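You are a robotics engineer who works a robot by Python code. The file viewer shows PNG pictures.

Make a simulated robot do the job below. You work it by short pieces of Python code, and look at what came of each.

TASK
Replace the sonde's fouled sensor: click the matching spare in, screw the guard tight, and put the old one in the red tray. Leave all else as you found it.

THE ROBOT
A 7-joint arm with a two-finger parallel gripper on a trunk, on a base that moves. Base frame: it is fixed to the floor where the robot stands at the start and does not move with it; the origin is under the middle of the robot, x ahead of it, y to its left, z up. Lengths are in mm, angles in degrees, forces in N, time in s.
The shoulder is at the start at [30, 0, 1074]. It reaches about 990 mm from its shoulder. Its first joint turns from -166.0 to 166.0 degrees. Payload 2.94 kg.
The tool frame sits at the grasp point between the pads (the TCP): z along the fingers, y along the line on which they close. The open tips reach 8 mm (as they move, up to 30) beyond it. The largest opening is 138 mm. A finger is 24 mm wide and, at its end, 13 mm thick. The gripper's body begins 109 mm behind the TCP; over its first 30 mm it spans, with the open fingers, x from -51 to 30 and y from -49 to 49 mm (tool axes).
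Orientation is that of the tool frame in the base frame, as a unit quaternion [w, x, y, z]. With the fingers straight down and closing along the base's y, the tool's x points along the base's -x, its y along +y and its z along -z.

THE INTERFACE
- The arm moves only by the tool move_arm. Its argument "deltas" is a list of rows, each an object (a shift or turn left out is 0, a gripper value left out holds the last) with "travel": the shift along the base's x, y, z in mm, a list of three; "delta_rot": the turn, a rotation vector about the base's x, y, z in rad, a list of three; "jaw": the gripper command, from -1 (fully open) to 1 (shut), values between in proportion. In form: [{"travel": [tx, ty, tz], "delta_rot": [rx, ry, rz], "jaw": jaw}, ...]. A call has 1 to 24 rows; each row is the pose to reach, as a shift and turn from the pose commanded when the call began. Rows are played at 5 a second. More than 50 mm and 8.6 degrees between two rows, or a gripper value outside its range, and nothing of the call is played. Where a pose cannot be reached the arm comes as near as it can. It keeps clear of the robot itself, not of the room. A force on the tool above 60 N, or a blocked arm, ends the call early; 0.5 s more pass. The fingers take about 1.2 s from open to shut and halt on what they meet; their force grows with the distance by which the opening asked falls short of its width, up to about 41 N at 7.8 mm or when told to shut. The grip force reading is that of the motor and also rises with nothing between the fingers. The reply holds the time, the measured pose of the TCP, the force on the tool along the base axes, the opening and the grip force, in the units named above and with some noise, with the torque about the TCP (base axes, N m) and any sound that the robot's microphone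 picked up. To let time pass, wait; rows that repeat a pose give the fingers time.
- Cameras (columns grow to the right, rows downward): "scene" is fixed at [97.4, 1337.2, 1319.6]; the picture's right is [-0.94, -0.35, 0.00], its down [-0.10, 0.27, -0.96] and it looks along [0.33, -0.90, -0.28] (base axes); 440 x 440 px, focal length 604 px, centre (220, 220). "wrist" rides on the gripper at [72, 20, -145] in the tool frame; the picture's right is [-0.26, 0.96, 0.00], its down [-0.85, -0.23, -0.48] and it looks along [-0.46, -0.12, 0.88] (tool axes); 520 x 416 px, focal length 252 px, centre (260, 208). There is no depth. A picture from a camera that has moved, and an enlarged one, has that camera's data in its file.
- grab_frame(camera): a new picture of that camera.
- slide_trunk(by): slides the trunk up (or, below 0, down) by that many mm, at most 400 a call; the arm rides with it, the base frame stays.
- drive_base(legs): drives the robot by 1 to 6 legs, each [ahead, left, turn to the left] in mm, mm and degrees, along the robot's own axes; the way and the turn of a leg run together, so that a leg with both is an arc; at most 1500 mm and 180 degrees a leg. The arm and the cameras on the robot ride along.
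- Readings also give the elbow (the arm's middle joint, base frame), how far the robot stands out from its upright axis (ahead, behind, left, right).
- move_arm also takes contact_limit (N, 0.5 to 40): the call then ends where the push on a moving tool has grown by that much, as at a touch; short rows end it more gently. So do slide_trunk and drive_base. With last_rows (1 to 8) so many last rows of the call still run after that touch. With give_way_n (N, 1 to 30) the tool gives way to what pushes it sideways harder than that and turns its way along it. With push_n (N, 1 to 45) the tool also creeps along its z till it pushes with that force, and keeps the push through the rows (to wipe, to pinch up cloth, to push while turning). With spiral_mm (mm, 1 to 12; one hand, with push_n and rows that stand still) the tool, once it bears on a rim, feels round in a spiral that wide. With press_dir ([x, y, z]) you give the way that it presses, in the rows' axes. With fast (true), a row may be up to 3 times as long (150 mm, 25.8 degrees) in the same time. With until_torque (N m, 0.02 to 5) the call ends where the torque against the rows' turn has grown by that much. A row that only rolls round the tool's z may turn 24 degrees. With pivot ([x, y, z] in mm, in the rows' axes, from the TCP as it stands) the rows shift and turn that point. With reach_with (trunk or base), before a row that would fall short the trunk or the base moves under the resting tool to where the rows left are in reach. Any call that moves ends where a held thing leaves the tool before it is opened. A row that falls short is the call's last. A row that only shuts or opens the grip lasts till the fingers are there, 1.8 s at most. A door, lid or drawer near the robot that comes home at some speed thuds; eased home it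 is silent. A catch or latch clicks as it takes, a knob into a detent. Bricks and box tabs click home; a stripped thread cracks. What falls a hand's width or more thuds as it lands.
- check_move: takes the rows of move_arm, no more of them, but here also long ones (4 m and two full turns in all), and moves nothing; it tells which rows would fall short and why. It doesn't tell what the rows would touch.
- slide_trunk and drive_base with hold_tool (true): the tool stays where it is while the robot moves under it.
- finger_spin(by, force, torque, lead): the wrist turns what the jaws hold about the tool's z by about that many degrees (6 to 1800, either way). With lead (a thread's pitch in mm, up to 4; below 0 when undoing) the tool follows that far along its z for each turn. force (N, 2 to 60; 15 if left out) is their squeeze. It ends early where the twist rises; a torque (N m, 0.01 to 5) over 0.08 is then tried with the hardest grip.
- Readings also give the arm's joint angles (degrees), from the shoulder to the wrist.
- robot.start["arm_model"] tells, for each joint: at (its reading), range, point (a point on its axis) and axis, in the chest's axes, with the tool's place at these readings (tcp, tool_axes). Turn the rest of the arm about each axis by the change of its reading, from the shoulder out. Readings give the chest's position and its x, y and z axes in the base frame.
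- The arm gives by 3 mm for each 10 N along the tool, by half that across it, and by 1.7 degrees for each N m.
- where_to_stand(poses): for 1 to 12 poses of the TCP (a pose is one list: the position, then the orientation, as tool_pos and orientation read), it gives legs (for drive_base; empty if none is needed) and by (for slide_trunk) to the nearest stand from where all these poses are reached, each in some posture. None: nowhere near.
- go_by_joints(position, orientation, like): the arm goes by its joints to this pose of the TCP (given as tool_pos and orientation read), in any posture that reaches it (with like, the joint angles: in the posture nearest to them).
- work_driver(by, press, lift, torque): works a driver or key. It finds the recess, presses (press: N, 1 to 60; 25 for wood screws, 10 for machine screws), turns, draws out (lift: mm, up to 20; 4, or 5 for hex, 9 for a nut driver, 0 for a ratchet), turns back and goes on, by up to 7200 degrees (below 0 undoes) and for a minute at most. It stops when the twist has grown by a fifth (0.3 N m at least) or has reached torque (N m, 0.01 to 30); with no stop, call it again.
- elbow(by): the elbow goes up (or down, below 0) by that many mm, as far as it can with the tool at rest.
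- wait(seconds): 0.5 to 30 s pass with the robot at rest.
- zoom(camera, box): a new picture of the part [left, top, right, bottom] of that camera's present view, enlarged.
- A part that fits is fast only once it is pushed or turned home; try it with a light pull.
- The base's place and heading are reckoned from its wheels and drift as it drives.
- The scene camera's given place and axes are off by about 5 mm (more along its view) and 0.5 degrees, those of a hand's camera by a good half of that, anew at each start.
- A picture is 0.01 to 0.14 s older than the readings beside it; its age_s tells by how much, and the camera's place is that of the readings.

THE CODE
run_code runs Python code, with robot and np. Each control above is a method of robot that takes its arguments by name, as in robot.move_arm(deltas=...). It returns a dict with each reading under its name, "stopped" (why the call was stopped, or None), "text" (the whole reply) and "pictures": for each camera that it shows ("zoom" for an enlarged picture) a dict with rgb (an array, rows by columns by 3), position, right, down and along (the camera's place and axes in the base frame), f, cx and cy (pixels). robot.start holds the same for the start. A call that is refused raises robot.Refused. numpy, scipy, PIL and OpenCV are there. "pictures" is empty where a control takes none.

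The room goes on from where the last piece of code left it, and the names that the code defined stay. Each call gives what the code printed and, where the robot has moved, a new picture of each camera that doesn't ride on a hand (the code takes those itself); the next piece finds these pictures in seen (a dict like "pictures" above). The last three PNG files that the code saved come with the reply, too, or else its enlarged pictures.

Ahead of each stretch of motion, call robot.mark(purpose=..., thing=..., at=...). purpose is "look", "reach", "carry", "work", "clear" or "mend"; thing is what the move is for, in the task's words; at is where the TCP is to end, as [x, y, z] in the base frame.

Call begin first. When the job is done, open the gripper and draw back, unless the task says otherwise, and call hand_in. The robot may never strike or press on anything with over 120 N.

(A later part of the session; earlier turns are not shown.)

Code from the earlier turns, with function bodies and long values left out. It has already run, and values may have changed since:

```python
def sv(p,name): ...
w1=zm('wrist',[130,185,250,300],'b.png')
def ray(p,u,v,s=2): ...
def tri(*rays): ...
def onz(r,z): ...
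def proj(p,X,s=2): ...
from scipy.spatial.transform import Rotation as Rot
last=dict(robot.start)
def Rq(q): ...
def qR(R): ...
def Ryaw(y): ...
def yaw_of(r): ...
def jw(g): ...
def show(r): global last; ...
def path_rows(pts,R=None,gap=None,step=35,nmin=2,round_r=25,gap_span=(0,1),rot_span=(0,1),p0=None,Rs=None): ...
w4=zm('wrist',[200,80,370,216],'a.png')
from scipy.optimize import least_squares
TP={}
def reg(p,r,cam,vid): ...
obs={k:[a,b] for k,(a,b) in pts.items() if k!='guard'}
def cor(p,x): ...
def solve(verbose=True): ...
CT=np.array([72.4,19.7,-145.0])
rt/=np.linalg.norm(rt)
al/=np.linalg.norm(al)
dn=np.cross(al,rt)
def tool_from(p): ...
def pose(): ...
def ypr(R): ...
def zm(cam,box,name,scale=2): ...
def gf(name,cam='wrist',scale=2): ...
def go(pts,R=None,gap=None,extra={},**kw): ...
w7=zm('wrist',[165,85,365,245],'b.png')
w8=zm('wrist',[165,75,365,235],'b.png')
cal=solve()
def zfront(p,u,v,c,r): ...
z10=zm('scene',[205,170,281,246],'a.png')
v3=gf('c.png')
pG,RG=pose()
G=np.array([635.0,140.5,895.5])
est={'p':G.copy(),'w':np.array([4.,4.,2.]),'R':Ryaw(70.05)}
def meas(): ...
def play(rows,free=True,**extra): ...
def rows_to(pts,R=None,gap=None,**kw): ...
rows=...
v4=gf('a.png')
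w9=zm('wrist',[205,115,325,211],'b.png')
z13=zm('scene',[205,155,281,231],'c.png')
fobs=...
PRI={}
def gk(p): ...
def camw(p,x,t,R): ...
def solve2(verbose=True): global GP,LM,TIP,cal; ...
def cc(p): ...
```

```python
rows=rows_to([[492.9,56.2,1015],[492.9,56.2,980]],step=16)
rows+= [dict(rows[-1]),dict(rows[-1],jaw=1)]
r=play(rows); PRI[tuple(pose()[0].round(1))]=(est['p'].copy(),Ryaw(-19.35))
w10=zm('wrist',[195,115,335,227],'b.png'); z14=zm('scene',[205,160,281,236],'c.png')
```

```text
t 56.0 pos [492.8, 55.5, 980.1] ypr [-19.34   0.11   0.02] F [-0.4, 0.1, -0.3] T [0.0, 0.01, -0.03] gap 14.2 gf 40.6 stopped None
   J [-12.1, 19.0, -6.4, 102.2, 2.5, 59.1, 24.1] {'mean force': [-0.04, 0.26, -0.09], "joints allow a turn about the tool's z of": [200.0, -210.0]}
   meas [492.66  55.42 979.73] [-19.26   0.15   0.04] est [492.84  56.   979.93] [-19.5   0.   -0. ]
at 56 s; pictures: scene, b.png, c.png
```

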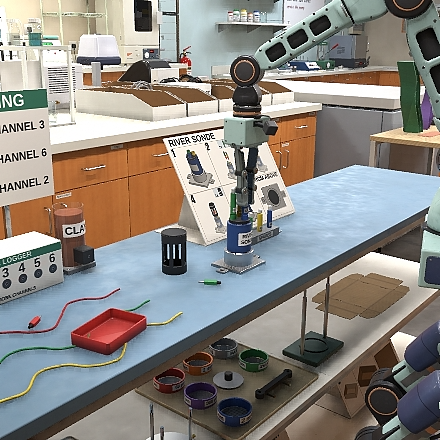

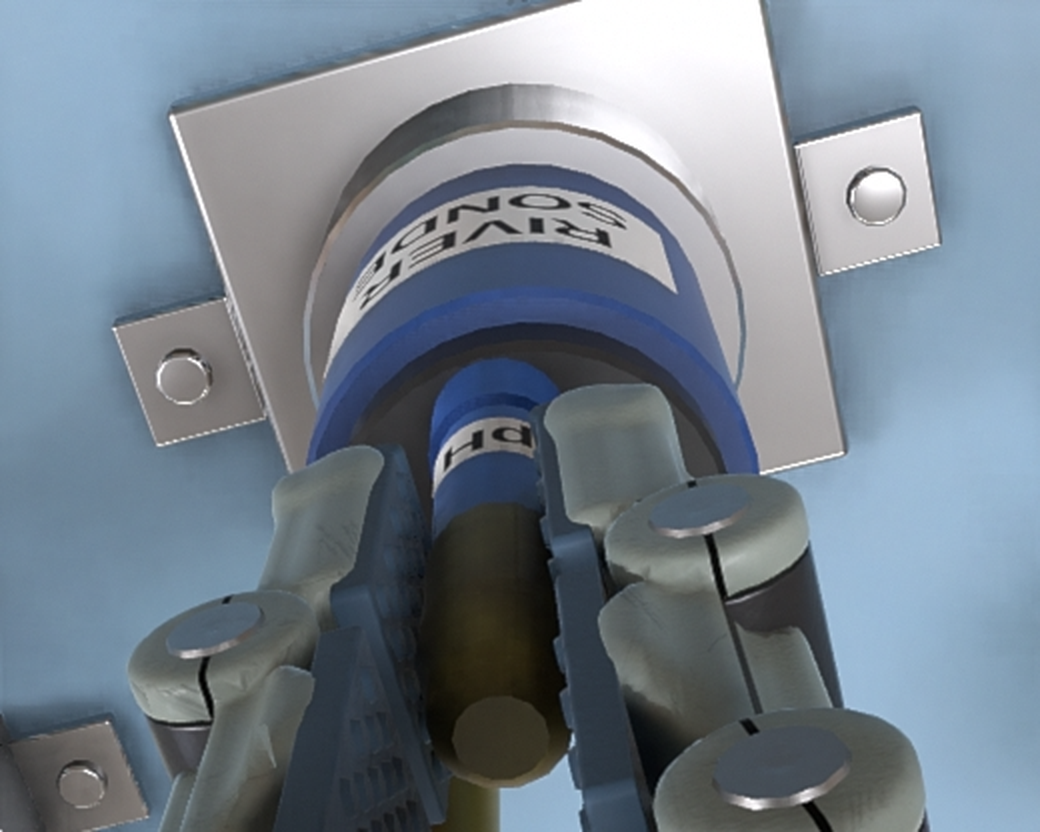

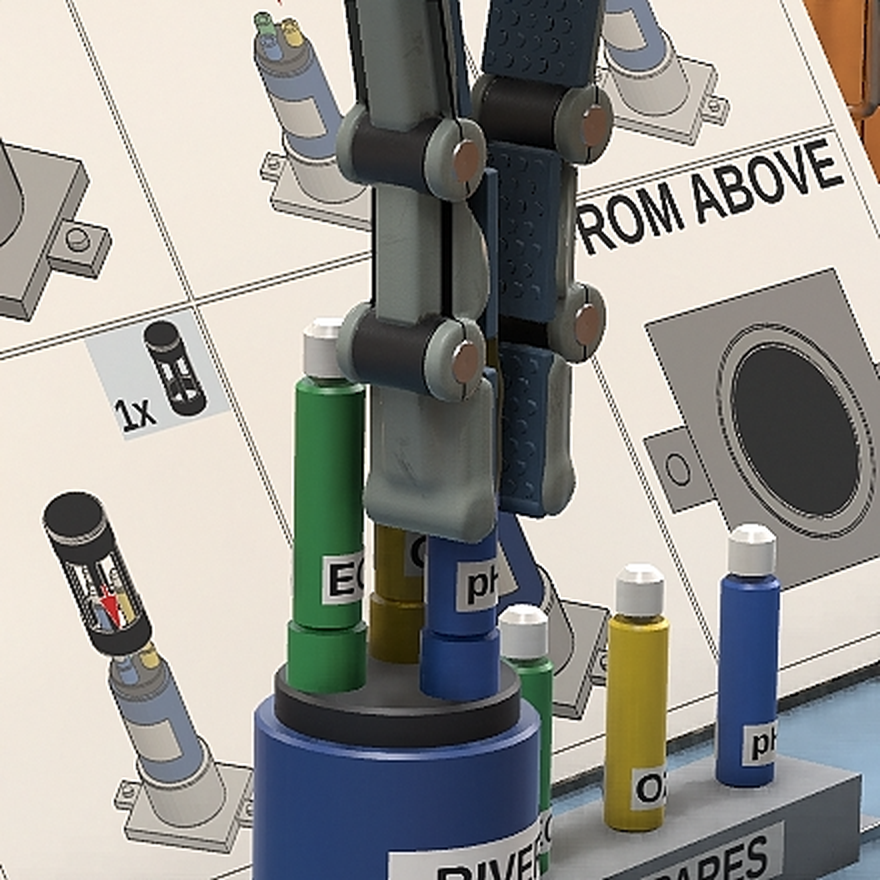

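```python
P_old=est['p'].copy()
robot.mark(purpose='work',thing='fouled sensor',at=[492.9,56.1,1075])
rows=[{'travel':[0,0,d]} for d in (1.5,3.5,6,9,12,16,21,28,38,52,68,83,95)]
r=play(rows); print(r['text']); PRI[tuple(pose()[0].round(1))]=(est['p'].copy(),Ryaw(-19.35))
v5=gf('a.png'); w11=zm('wrist',[205,110,325,206],'b.png'); z15=zm('scene',[200,150,286,236],'c.png')
```

```text
t 59.0 pos [492.8, 56.8, 1076.0] ypr [-19.34   0.11   0.02] F [-0.4, 0.5, -0.2] T [-0.01, 0.02, 0.02] gap 14.2 gf 40.4 stopped None
   J [-12.3, 14.2, -6.4, 92.5, 1.7, 73.5, 24.8] {"joints allow a turn about the tool's z of": [150.0, -200.0], 'heard': 'pop'}
   meas [ 493.57   56.47 1075.36] [-19.27   0.11   0.06] est [ 493.02   56.12 1075.04] [-19.5   0.   -0. ]
t: 59.0
tool_pos: [492.8, 56.8, 1076.0]
orientation: [-0.001, 0.168, 0.986, 0.0]
force: [-0.4, 0.5, -0.2]
ft_torque: [-0.01, 0.02, 0.02]
finger_gap: 14.2
grasp_force: 40.4
joint angles: [-12.3, 14.2, -6.4, 92.5, 1.7, 73.5, 24.8]
elbow: [147.1, 21.7, 1414.0]
joints allow a turn about the tool's z of: [150.0, -200.0]
trunk travel left (down, up): [-294.0, 160.0]
robot x, y, heading: [-0.5, -0.7, -0.1]
stands out: [546.0, 283.0, 283.0, 283.0]
chest position: [0.3, 0.1, 1073.8]
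chest axes: [[1.0, 0.0, -0.0001], [0.0, 1.0, 0.0], [0.0001, 0.0, 1.0]]
heard: pop
at 59 s; pictures: scene, a.png, b.png, c.png
```

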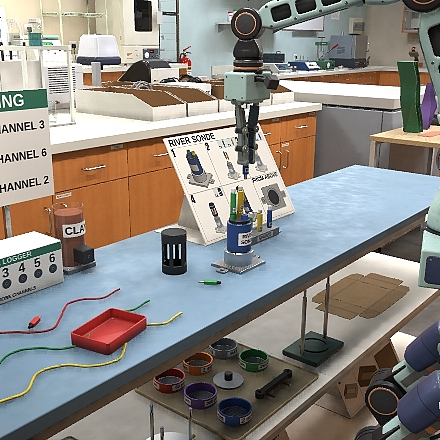

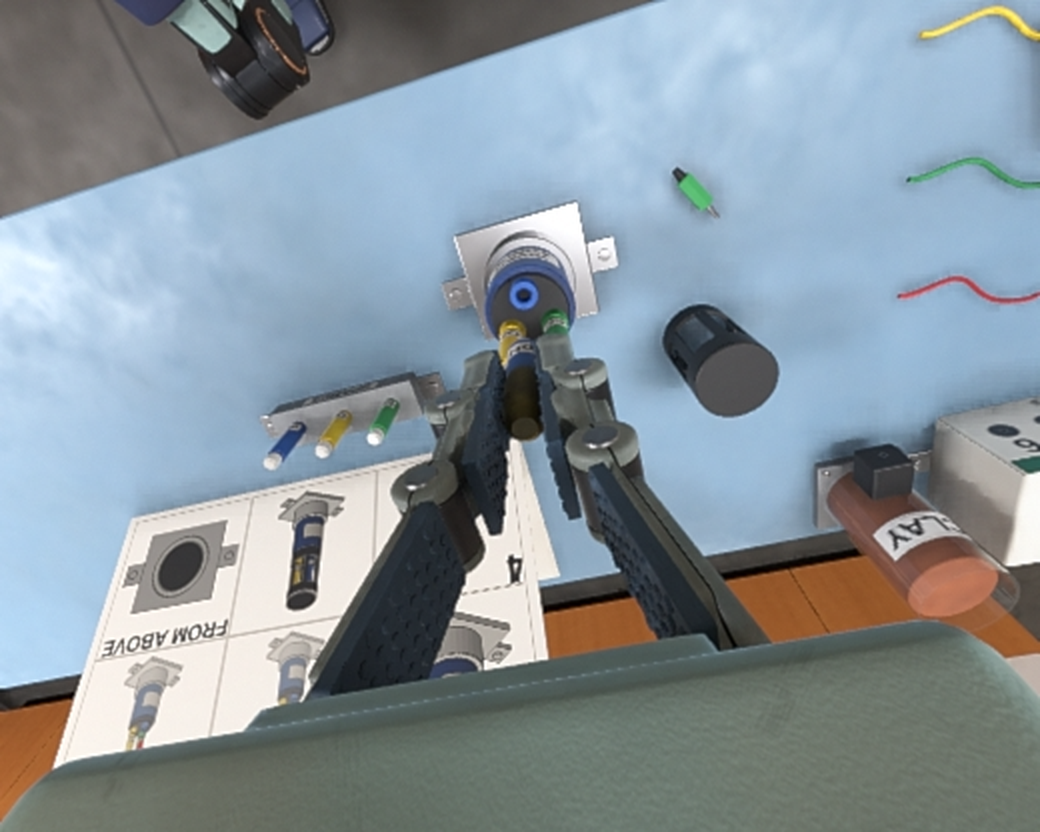

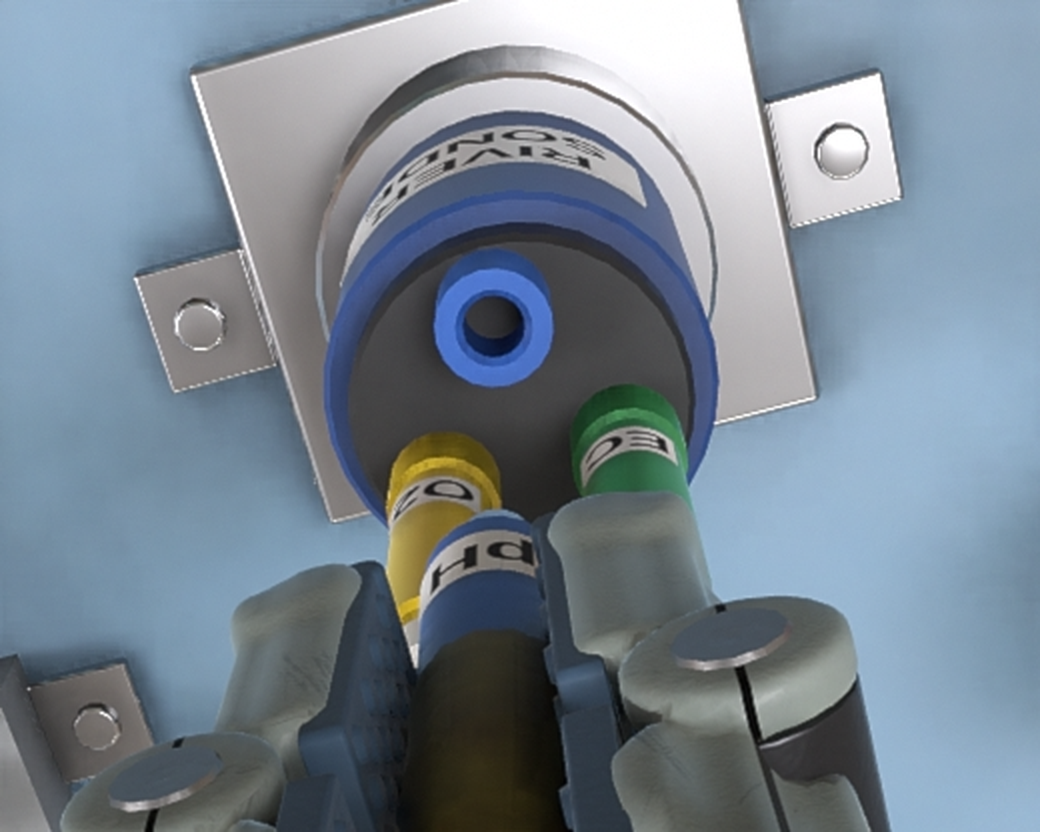

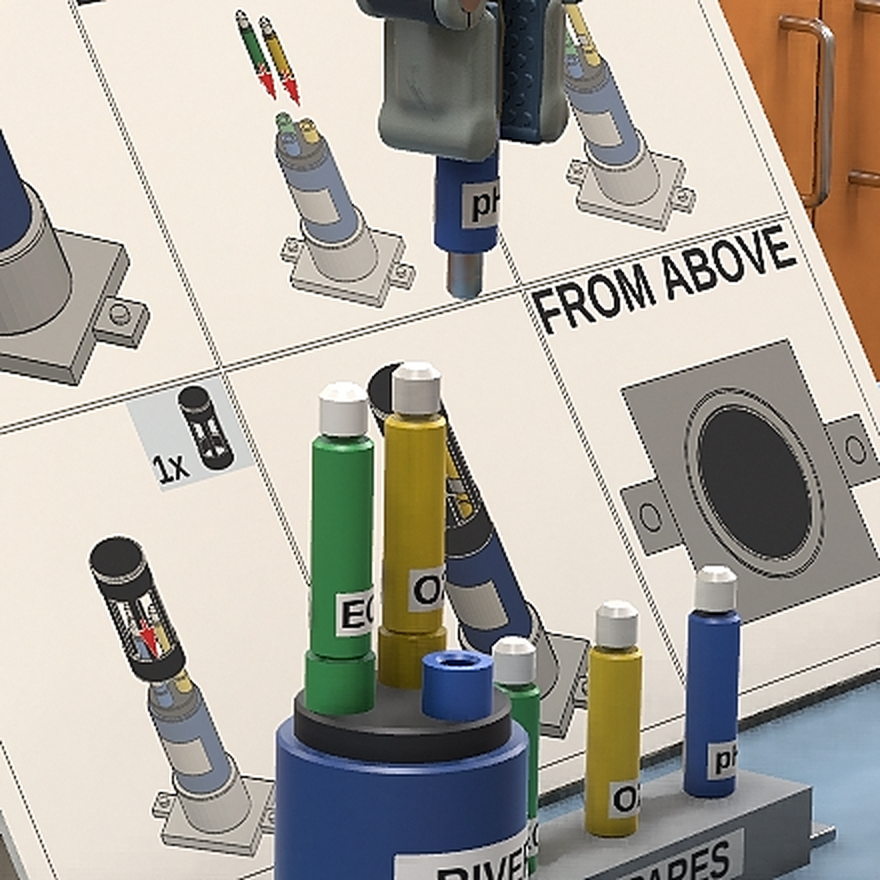

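```python
nv=np.array([np.cos(np.radians(-19.5)),np.sin(np.radians(-19.5)),0]); sv_=np.array([-nv[1],nv[0],0]); ez=np.array([0,0,1.])
def ns(n,s,z): return n*nv+s*sv_+z*ez
Rt=Rot.from_rotvec(-np.radians(68)*sv_)*Ryaw(-19.5)
print(Rt.apply([0,0,1]),Rt.apply([1,0,0]))
pin=ns(460,440,805.0)
Tp=pin-Rt.apply([-1.2,0,64.5]); print(Tp)
q=cc(v5); print('edge n',[onz(ray(q,*uv),800.5)@nv for uv in [(0,217),(660,0)]])
print('socket',tri(ray(cc(w11),493,327),ray(cc(z15),459,660)),'pin',onz(ray(cc(z15),464,294),1010.5))
rows=rows_to([ns(440,300,1075),ns(Tp@nv,440,920),Tp+[0,0,10]],Rt,step=30,round_r=60,rot_span=(0.05,0.9))
print(len(rows),robot.check_move(deltas=rows)['text'])
z=zm('scene',[205,20,315,130],'a.png')
```

```text
[ 0.87400197 -0.30950033 -0.37460659] [-0.35311972  0.12504625 -0.92718385]
[523.69323316 281.32392765 828.04950465]
edge n [np.float64(313.98568563548565), np.float64(315.3746032668315)]
socket (array([494.4,  55.2, 927.1]), [0.5, 0.5]) pin [ 496.    49.3 1010.5]
16 every row is in reach
at 59 s; pictures: scene, a.png
```

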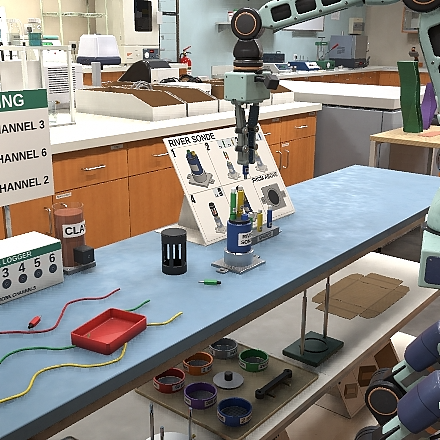

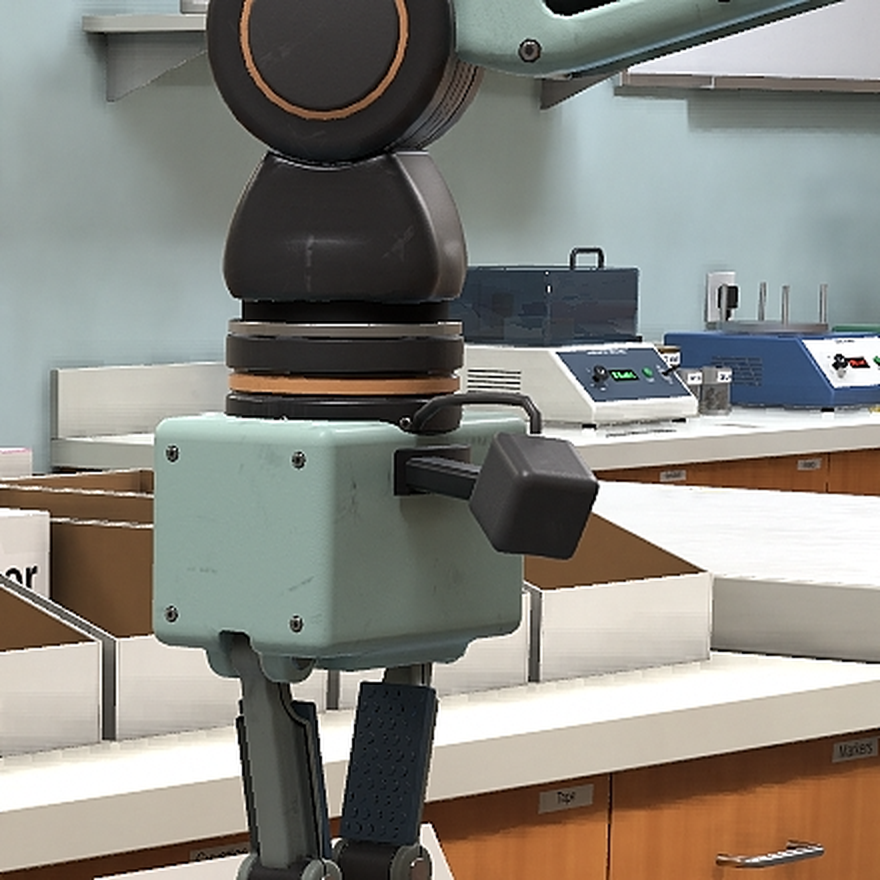

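```python
robot.mark(purpose='carry',thing='old sensor',at=Tp.round(1).tolist())
r=play(rows)
if r['stopped'] is None:
    r=play([{'travel':[0,0,-d]} for d in (4,7,9,10.5,12)],contact_limit=2)
v6=gf('a.png'); z16=zm('scene',[150,230,270,350],'c.png')
```

```text
t 62.6 pos [522.6, 280.5, 838.1] ypr [-43.45 -61.   -39.68] F [0.0, 0.3, -0.1] T [0.04, 0.01, -0.01] gap 14.2 gf 40.4 stopped None
   J [-70.0, 54.8, -17.8, 109.7, -89.9, 52.0, 162.3] {"joints allow a turn about the tool's z of": [10.0, -330.0]}
   meas [522.94 280.4  838.04] [-43.41 -61.01 -39.7 ] est [523.51 281.09 838.05] [-43.39 -60.93 -39.56]
t 64.1 pos [523.3, 281.6, 826.8] ypr [-43.58 -60.82 -39.82] F [-0.1, 0.4, -0.5] T [0.03, -0.04, -0.01] gap 14.2 gf 40.9 stopped None
   J [-69.8, 56.7, -17.5, 108.6, -90.0, 52.0, 163.3] {"joints allow a turn about the tool's z of": [10.0, -330.0]}
   meas [523.35 281.09 826.53] [-43.45 -60.91 -39.69] est [523.47 281.09 826.17] [-43.39 -60.93 -39.56]
at 64 s; pictures: scene, a.png, c.png
```

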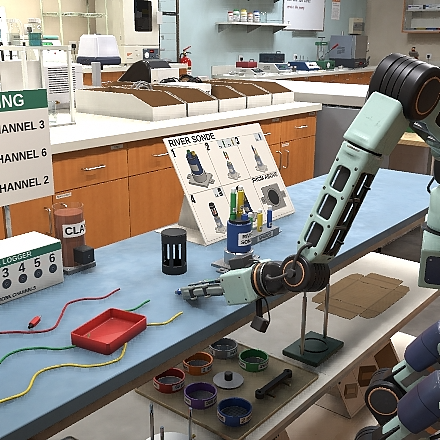

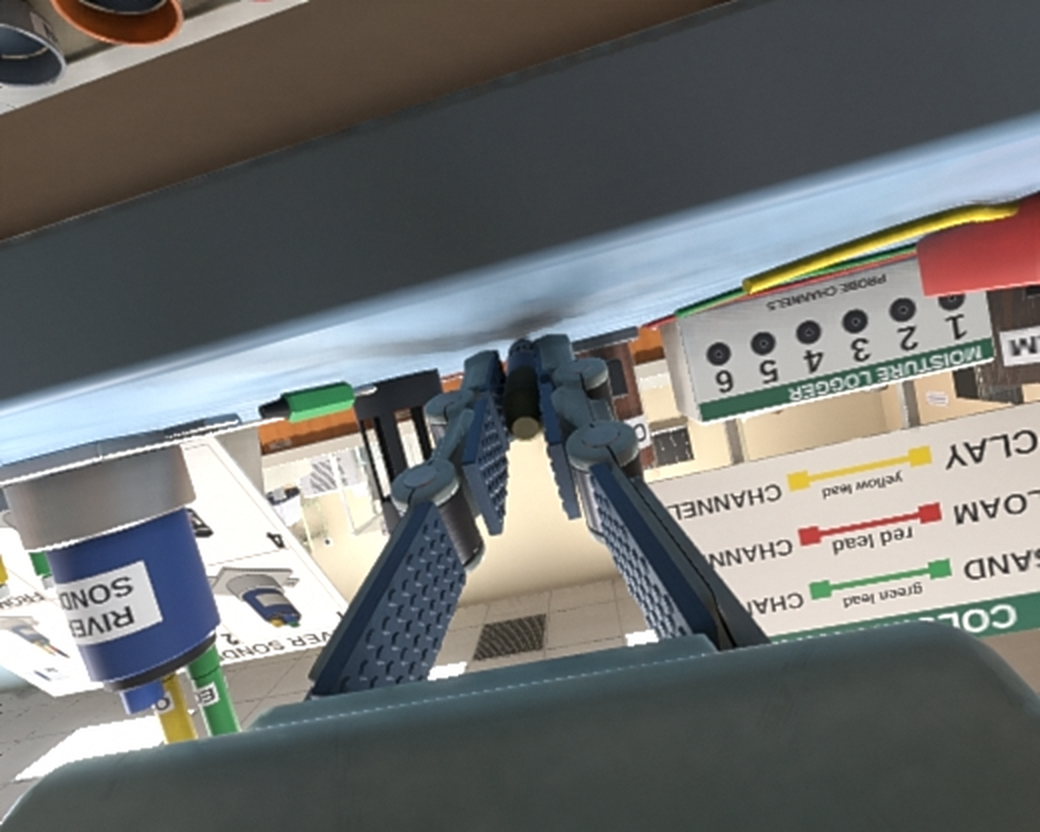

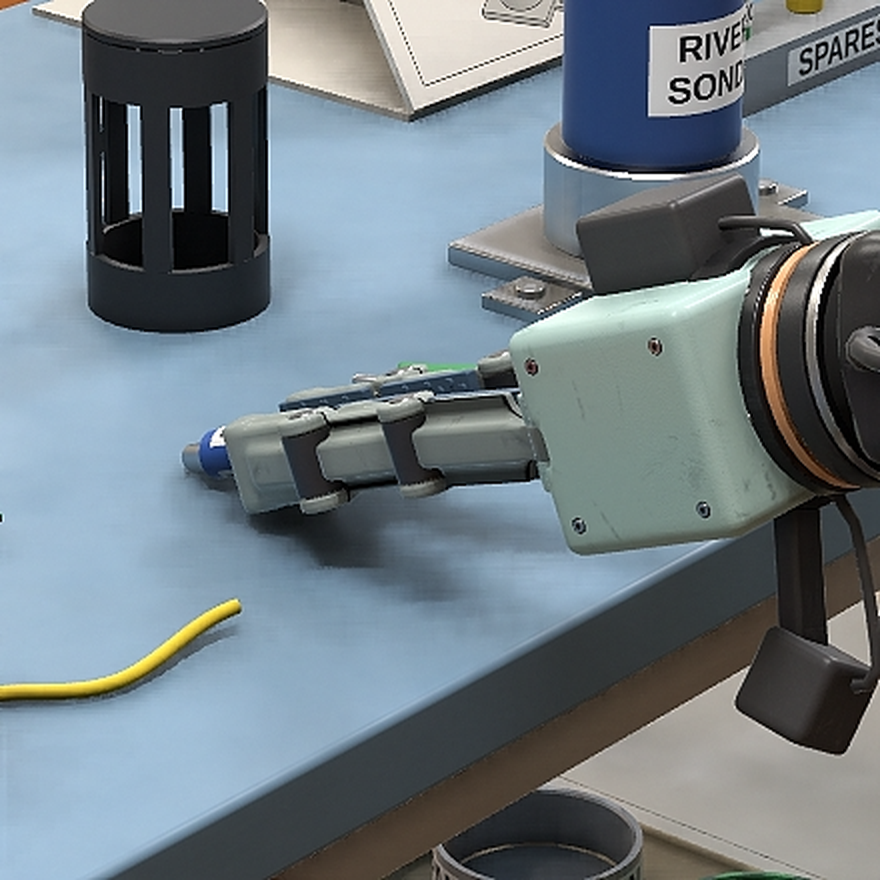

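```python
robot.mark(purpose='clear',thing='old sensor',at=est['p'].round(1).tolist())
r=play([{'jaw':jw(20)},{'jaw':jw(20)},{'jaw':jw(20)},{'jaw':jw(32)}])
w12=zm('wrist',[205,125,325,221],'a.png'); z16=zm('scene',[160,250,240,330],'c.png')
```

```text
t 65.5 pos [523.2, 281.5, 826.7] ypr [-43.34 -60.92 -39.58] F [-0.3, -0.2, -0.2] T [-0.04, -0.03, -0.01] gap 31.5 gf 0.0 stopped None
   J [-69.8, 56.7, -17.5, 108.6, -90.0, 52.0, 163.3] {'mean force': [-0.1, -0.08, -0.05], "joints allow a turn about the tool's z of": [10.0, -330.0]}
   meas [523.26 281.06 826.48] [-43.31 -60.96 -39.57] est [523.41 281.08 826.25] [-43.39 -60.93 -39.56]
at 66 s; pictures: scene, a.png, c.png
```

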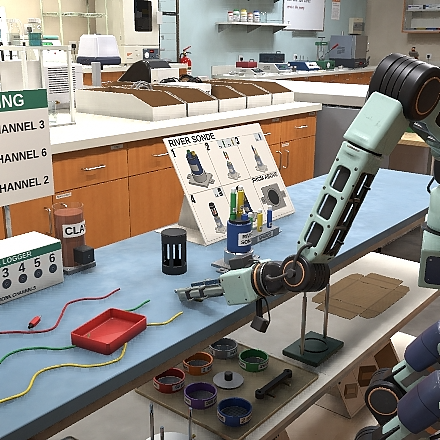

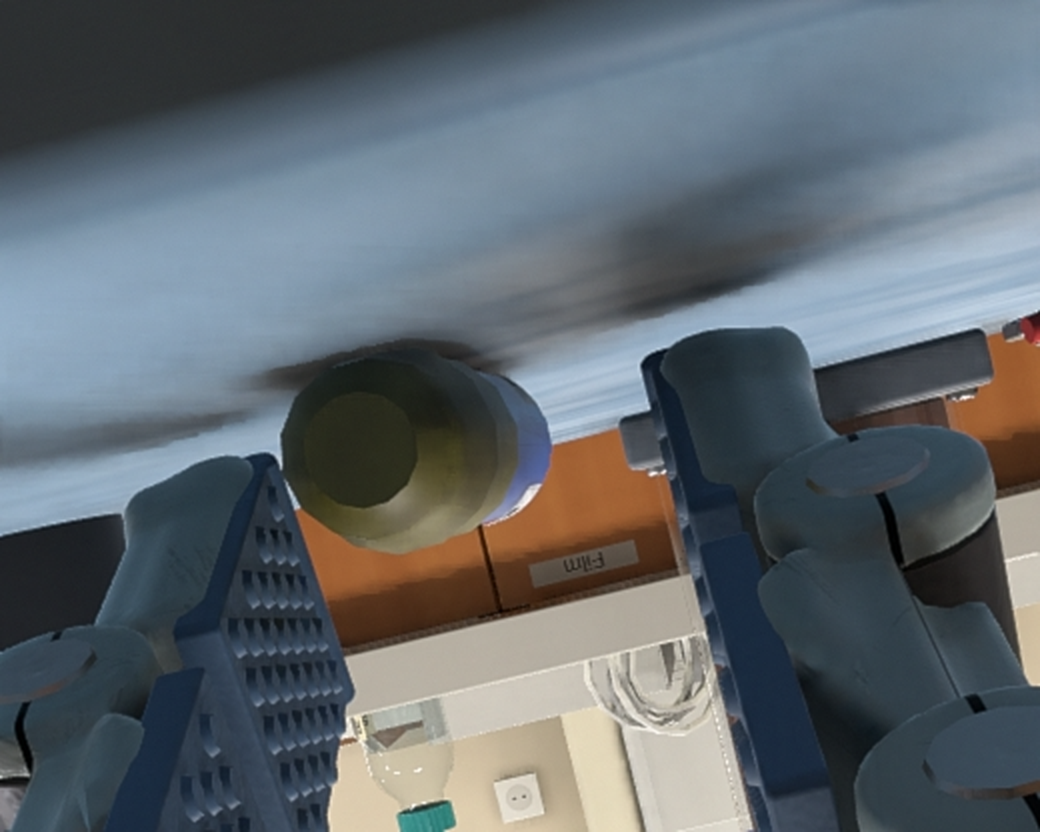

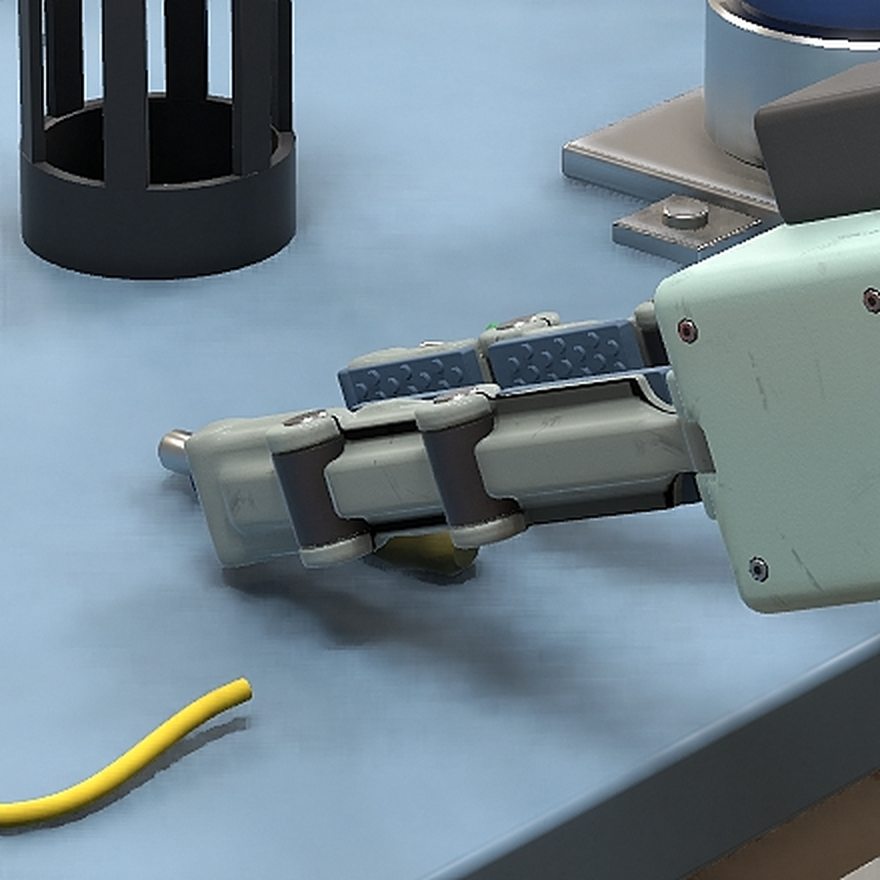

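```python
B=LM['blue']; Bt=B-1.2*nv
robot.mark(purpose='reach',thing='matching spare',at=[round(Bt[0],1),round(Bt[1],1),872])
rows=rows_to([ns(400,440,930),ns(435,320,1065),ns(480,130,1065),[Bt[0],Bt[1],1000],[Bt[0],Bt[1],925]],Ryaw(-19.5),step=38,round_r=50,rot_span=(0.06,0.46))
print(len(rows),robot.check_move(deltas=rows)['text'])
r=play(rows); PRI[tuple(pose()[0].round(1))]=(est['p'].copy(),Ryaw(-19.4))
v7=gf('a.png'); w13=zm('wrist',[205,115,325,211],'b.png'); z17=zm('scene',[232,170,308,246],'c.png')
```

```text
24 every row is in reach
Traceback (most recent call last):
  File "code24", line 5, in <module>
    r=play(rows); PRI[tuple(pose()[0].round(1))]=(est['p'].copy(),Ryaw(-19.4))
  File "code17", line 7, in play
    r=show(robot.move_arm(deltas=rows,**extra)); m,Rm=meas()
           ~~~~~~~~~~~~~~^^^^^^^^^^^^^^^^^^^^^
Refused: row 11 steps farther than a row can; nothing moved
at 66 s; pictures: scene
```

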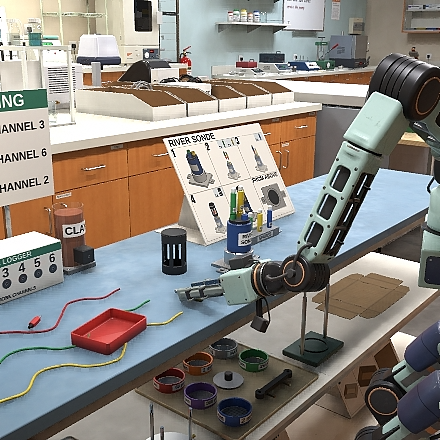

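```python
def steps(rows):
    T=np.array([[0,0,0]]+[r.get('travel',[0,0,0]) for r in rows]); Rr=Rot.from_rotvec([[0,0,0]]+[r.get('delta_rot',[0,0,0]) for r in rows])
    return np.linalg.norm(np.diff(T,axis=0),axis=1).max().round(1), np.degrees((Rr[1:]*Rr[:-1].inv()).magnitude()).max().round(2)
rows=rows_to([ns(400,440,930),ns(435,320,1065),ns(480,130,1065),[Bt[0],Bt[1],1000],[Bt[0],Bt[1],925]],Ryaw(-19.5),step=38,round_r=50,rot_span=(0.05,0.5))
print(steps(rows),robot.check_move(deltas=rows)['text'])
r=play(rows); PRI[tuple(pose()[0].round(1))]=(est['p'].copy(),Ryaw(-19.4))
v7=gf('a.png'); w13=zm('wrist',[205,115,325,211],'b.png'); z17=zm('scene',[232,170,308,246],'c.png')
```

```text
(np.float64(36.8), np.float64(7.86)) every row is in reach
t 70.7 pos [501.7, -195.0, 924.2] ypr [-19.45   0.11   0.02] F [-0.2, 0.8, -0.2] T [-0.01, -0.02, -0.01] gap 31.5 gf 0.1 stopped None
   J [14.1, 29.5, -11.2, 96.3, 6.7, 55.0, -8.3] {"joints allow a turn about the tool's z of": [220.0, -210.0]}
   meas [ 501.38 -195.23  924.38] [-19.41   0.1    0.04] est [ 500.11 -195.18  924.84] [-19.5  -0.   -0. ]
at 71 s; pictures: scene, a.png, b.png, c.png
```

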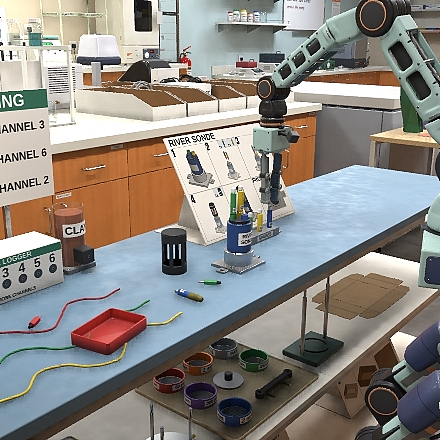

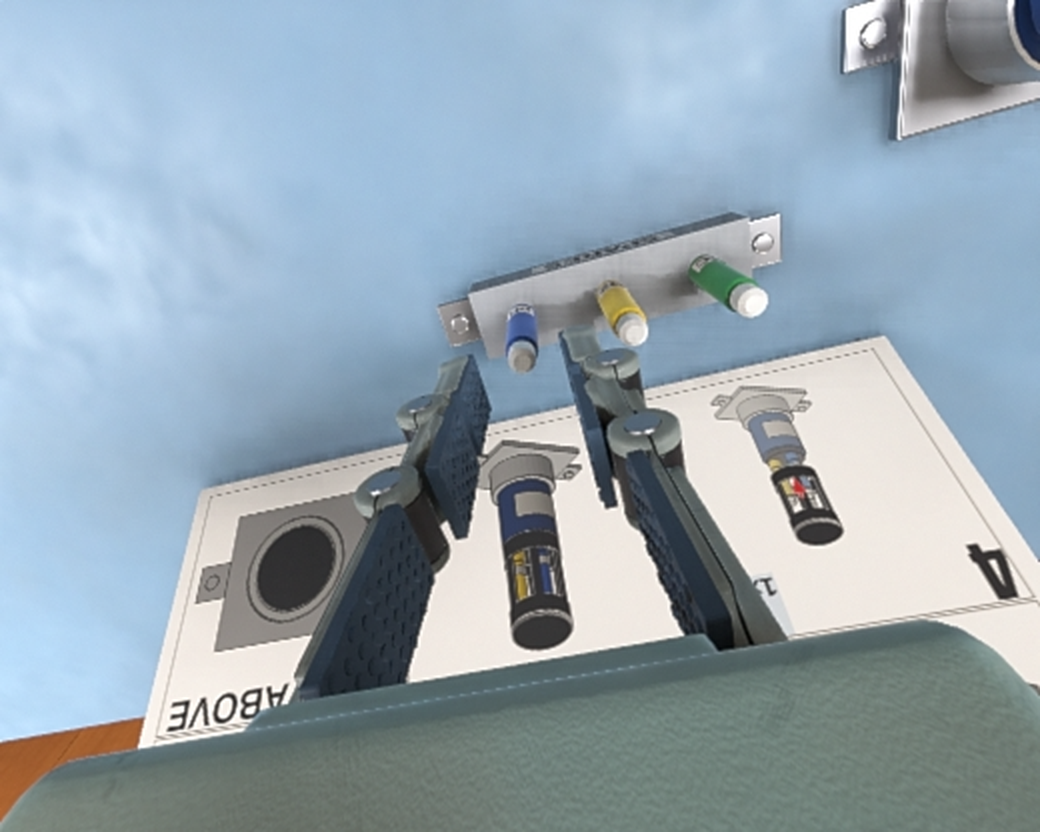

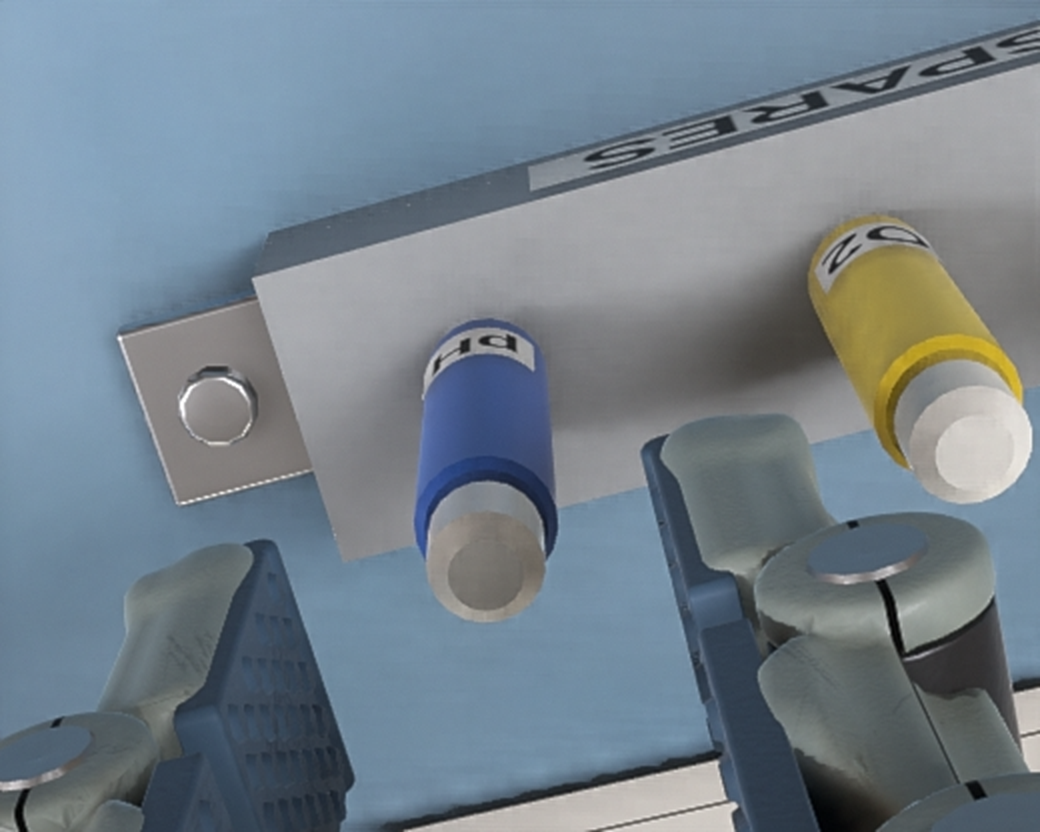

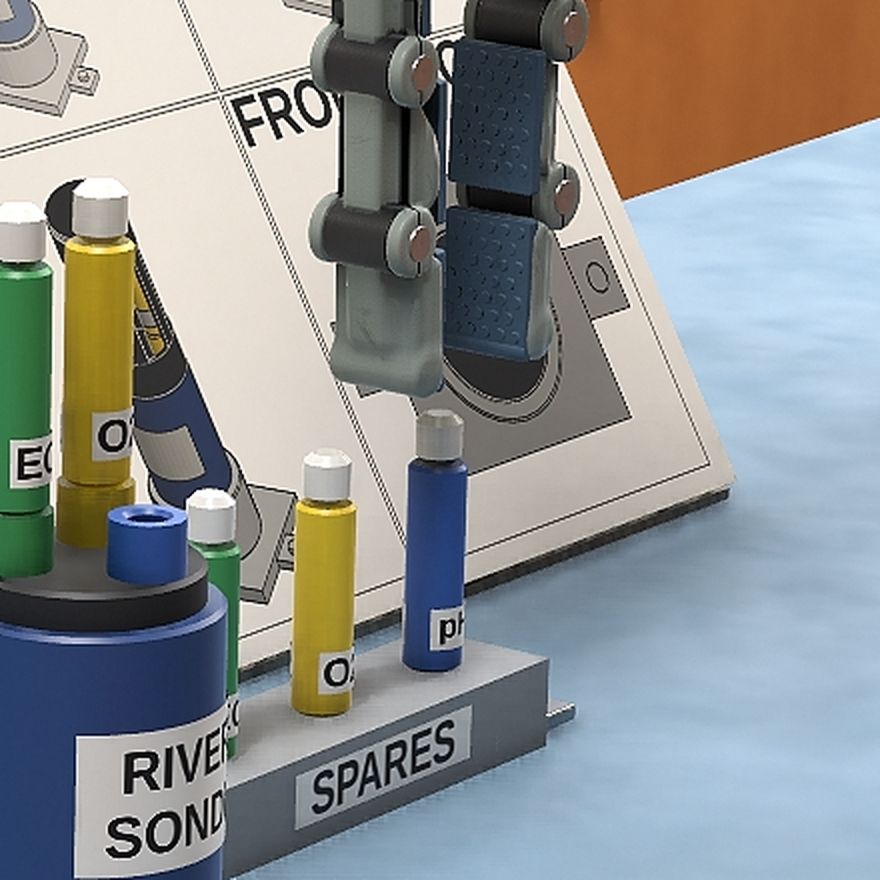

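```python
tgt=est['p']-0.7*sv_-0.2*nv
rows=rows_to([[tgt[0],tgt[1],908],[tgt[0],tgt[1],872.7]],gap=25,step=16)
rows+= [dict(rows[-1]),dict(rows[-1],jaw=1)]
r=play(rows); PRI[tuple(pose()[0].round(1))]=(est['p'].copy(),Ryaw(-19.4))
w14=zm('wrist',[195,115,335,227],'b.png'); z18=zm('scene',[232,170,308,246],'c.png')
```

```text
t 72.7 pos [499.0, -194.9, 873.4] ypr [-19.34   0.09   0.13] F [-0.3, 0.2, 0.6] T [0.03, 0.02, -0.05] gap 14.0 gf 41.6 stopped None
   J [14.7, 33.8, -10.4, 98.8, 7.8, 48.3, -9.1] {'mean force': [-0.06, -0.46, -0.01], "joints allow a turn about the tool's z of": [220.0, -210.0]}
   meas [ 498.97 -194.71  872.83] [-19.37   0.13   0.1 ] est [ 499.51 -195.5   872.74] [-19.5  -0.   -0. ]
at 73 s; pictures: scene, b.png, c.png
```

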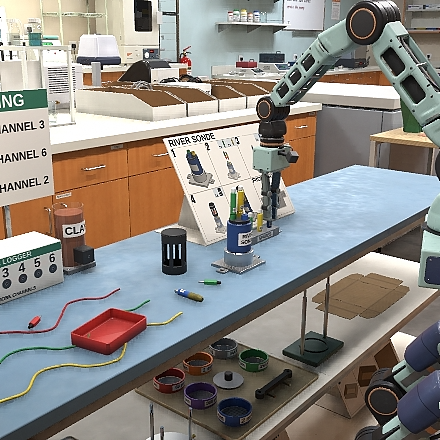

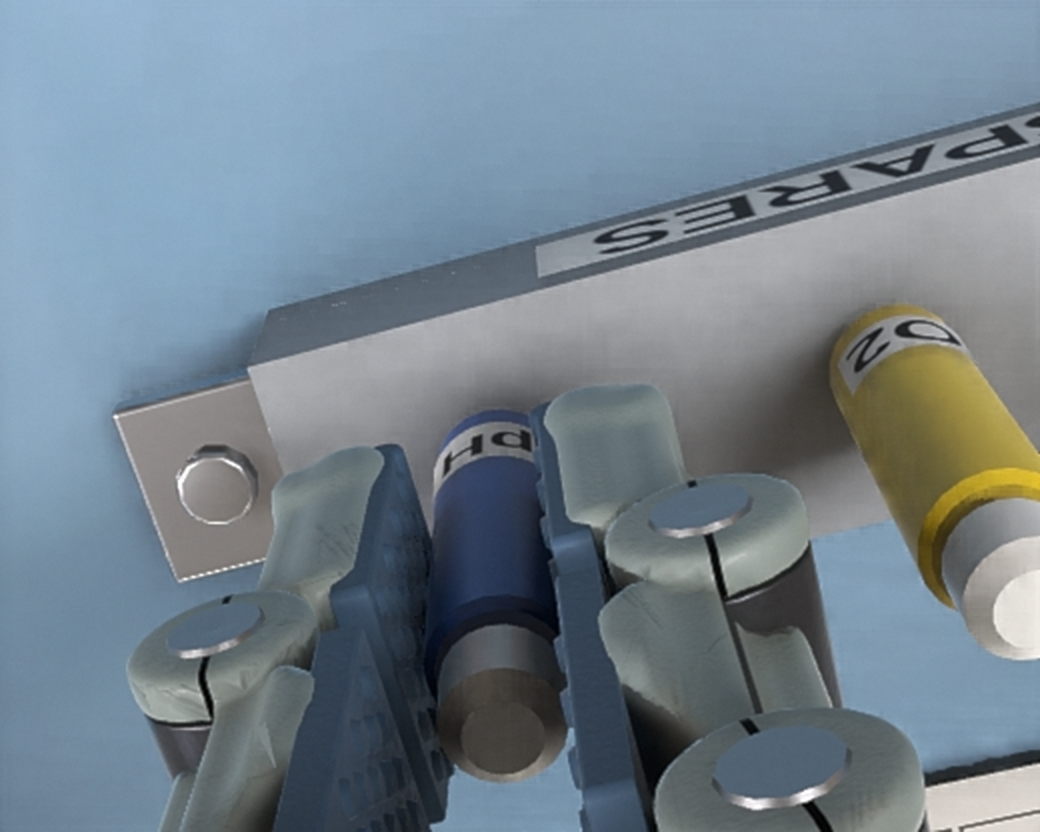

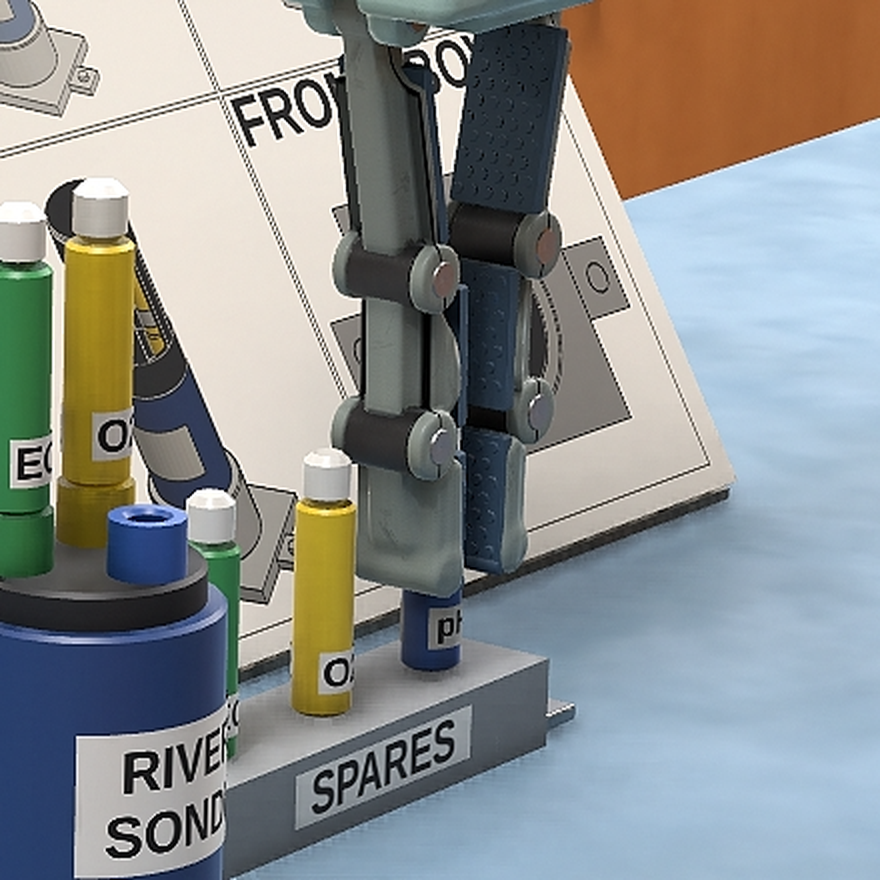

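```python
robot.mark(purpose='carry',thing='matching spare',at=[492.8,56.1,980])
p=est['p']; Q=np.array([492.8,56.1,0])
rows=rows_to([[p[0],p[1],965],ns(443,140,1072),Q+[0,0,1072],Q+[0,0,997]],step=24,round_r=35)
print(len(rows),steps(rows))
r=play(rows); PRI[tuple(pose()[0].round(1))]=(est['p'].copy(),Ryaw(-19.4))
w15=zm('wrist',[195,115,335,227],'b.png'); z19=zm('scene',[205,160,281,236],'c.png')
```

```text
24 (np.float64(22.6), np.float64(0.0))
t 77.9 pos [492.9, 55.0, 995.8] ypr [-19.58  -0.02   0.11] F [1.2, 0.2, 0.3] T [0.02, -0.02, -0.03] gap 14.0 gf 40.7 stopped None
   J [-9.0, 17.6, -2.6, 101.1, 1.0, 61.1, 25.4] {"joints allow a turn about the tool's z of": [200.0, -210.0]}
   meas [493.21  54.27 995.83] [-19.54  -0.06   0.09] est [492.9   55.64 996.7 ] [-19.5  -0.   -0. ]
at 78 s; pictures: scene, b.png, c.png
```

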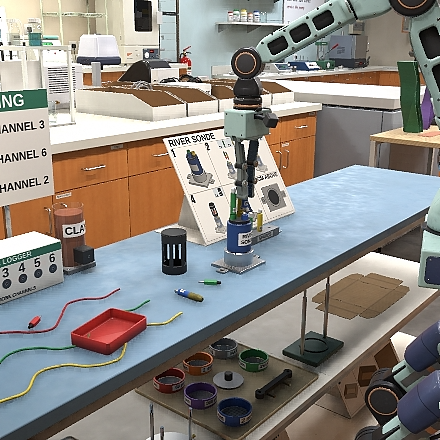

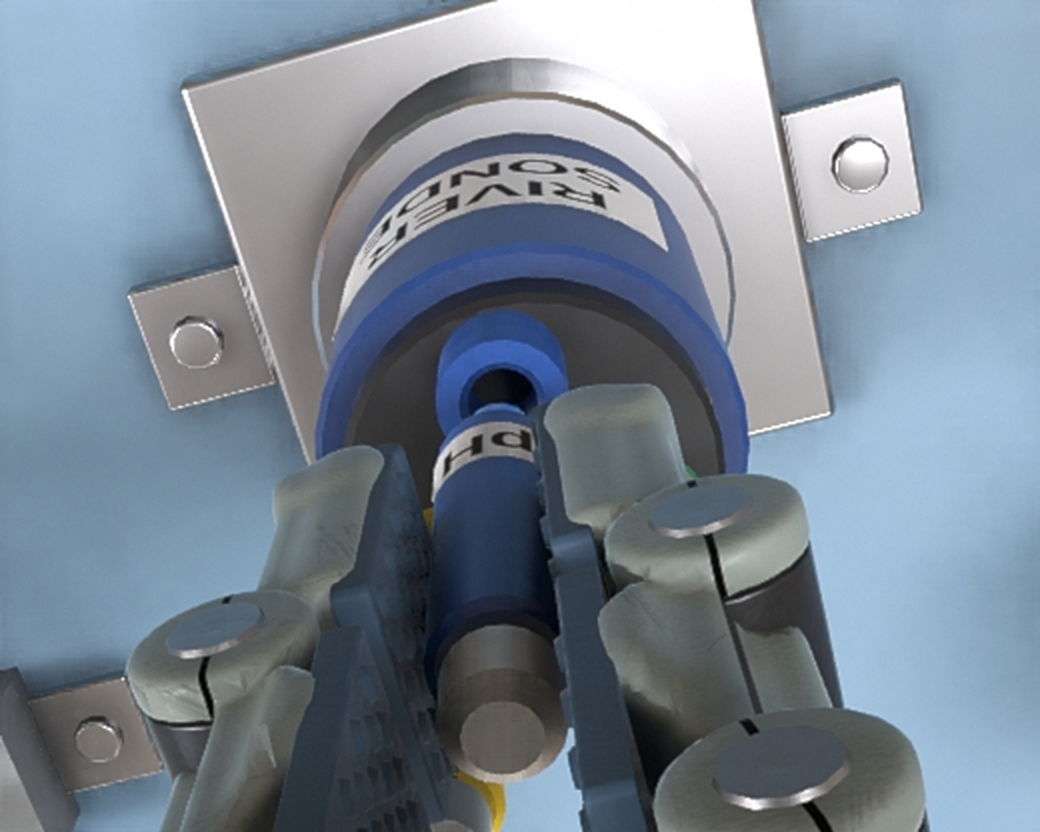

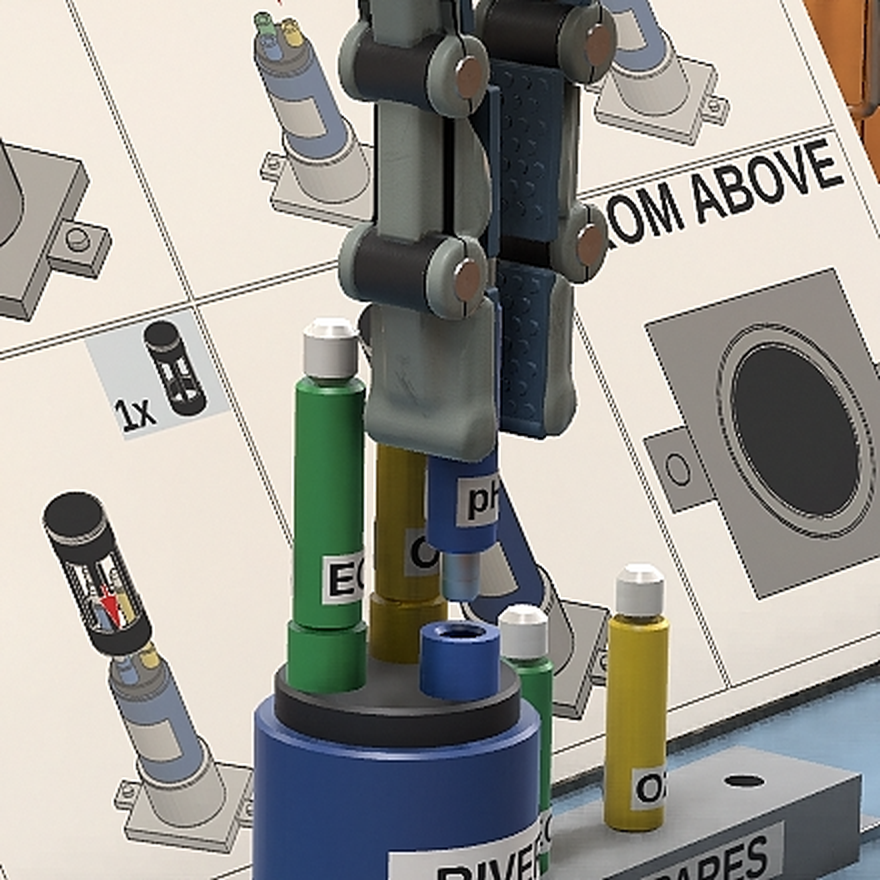

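```python
robot.mark(purpose='work',thing='matching spare',at=[493,56.1,980])
d=0.55*sv_
rows=[{'travel':[d[0],d[1],-k]} for k in (3,6,9,12,14.5,17,19,21,23,25)]
r=play(rows,free=False,contact_limit=24); print(r['text'])
w16=zm('wrist',[195,115,335,227],'b.png'); z20=zm('scene',[205,160,281,236],'c.png')
```

```text
t 80.1 pos [492.3, 57.1, 978.5] ypr [-19.58  -0.02   0.11] F [-4.3, -0.9, 15.6] T [-0.06, 0.18, 0.01] gap 14.0 gf 40.8 stopped None
   J [-9.1, 19.0, -2.6, 102.3, 1.0, 58.6, 25.6] {"joints allow a turn about the tool's z of": [200.0, -250.0], 'heard': 'snap'}
   meas [492.31  56.11 978.57] [-19.5   -0.11   0.11] est [493.08  56.16 971.7 ] [-19.5  -0.   -0. ]
t: 80.1
tool_pos: [492.3, 57.1, 978.5]
orientation: [0.0, 0.17, 0.985, 0.001]
force: [-4.3, -0.9, 15.6]
ft_torque: [-0.06, 0.18, 0.01]
finger_gap: 14.0
grasp_force: 40.8
joint angles: [-9.1, 19.0, -2.6, 102.3, 1.0, 58.6, 25.6]
elbow: [176.6, 23.0, 1404.0]
joints allow a turn about the tool's z of: [200.0, -250.0]
trunk travel left (down, up): [-294.0, 160.0]
robot x, y, heading: [-0.5, -0.7, -0.1]
stands out: [545.0, 283.0, 283.0, 283.0]
chest position: [-0.5, -0.3, 1073.3]
chest axes: [[1.0, 0.0, 0.0017], [0.0, 1.0, 0.0003], [-0.0017, -0.0003, 1.0]]
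heard: snap
at 80 s; pictures: scene, b.png, c.png
```

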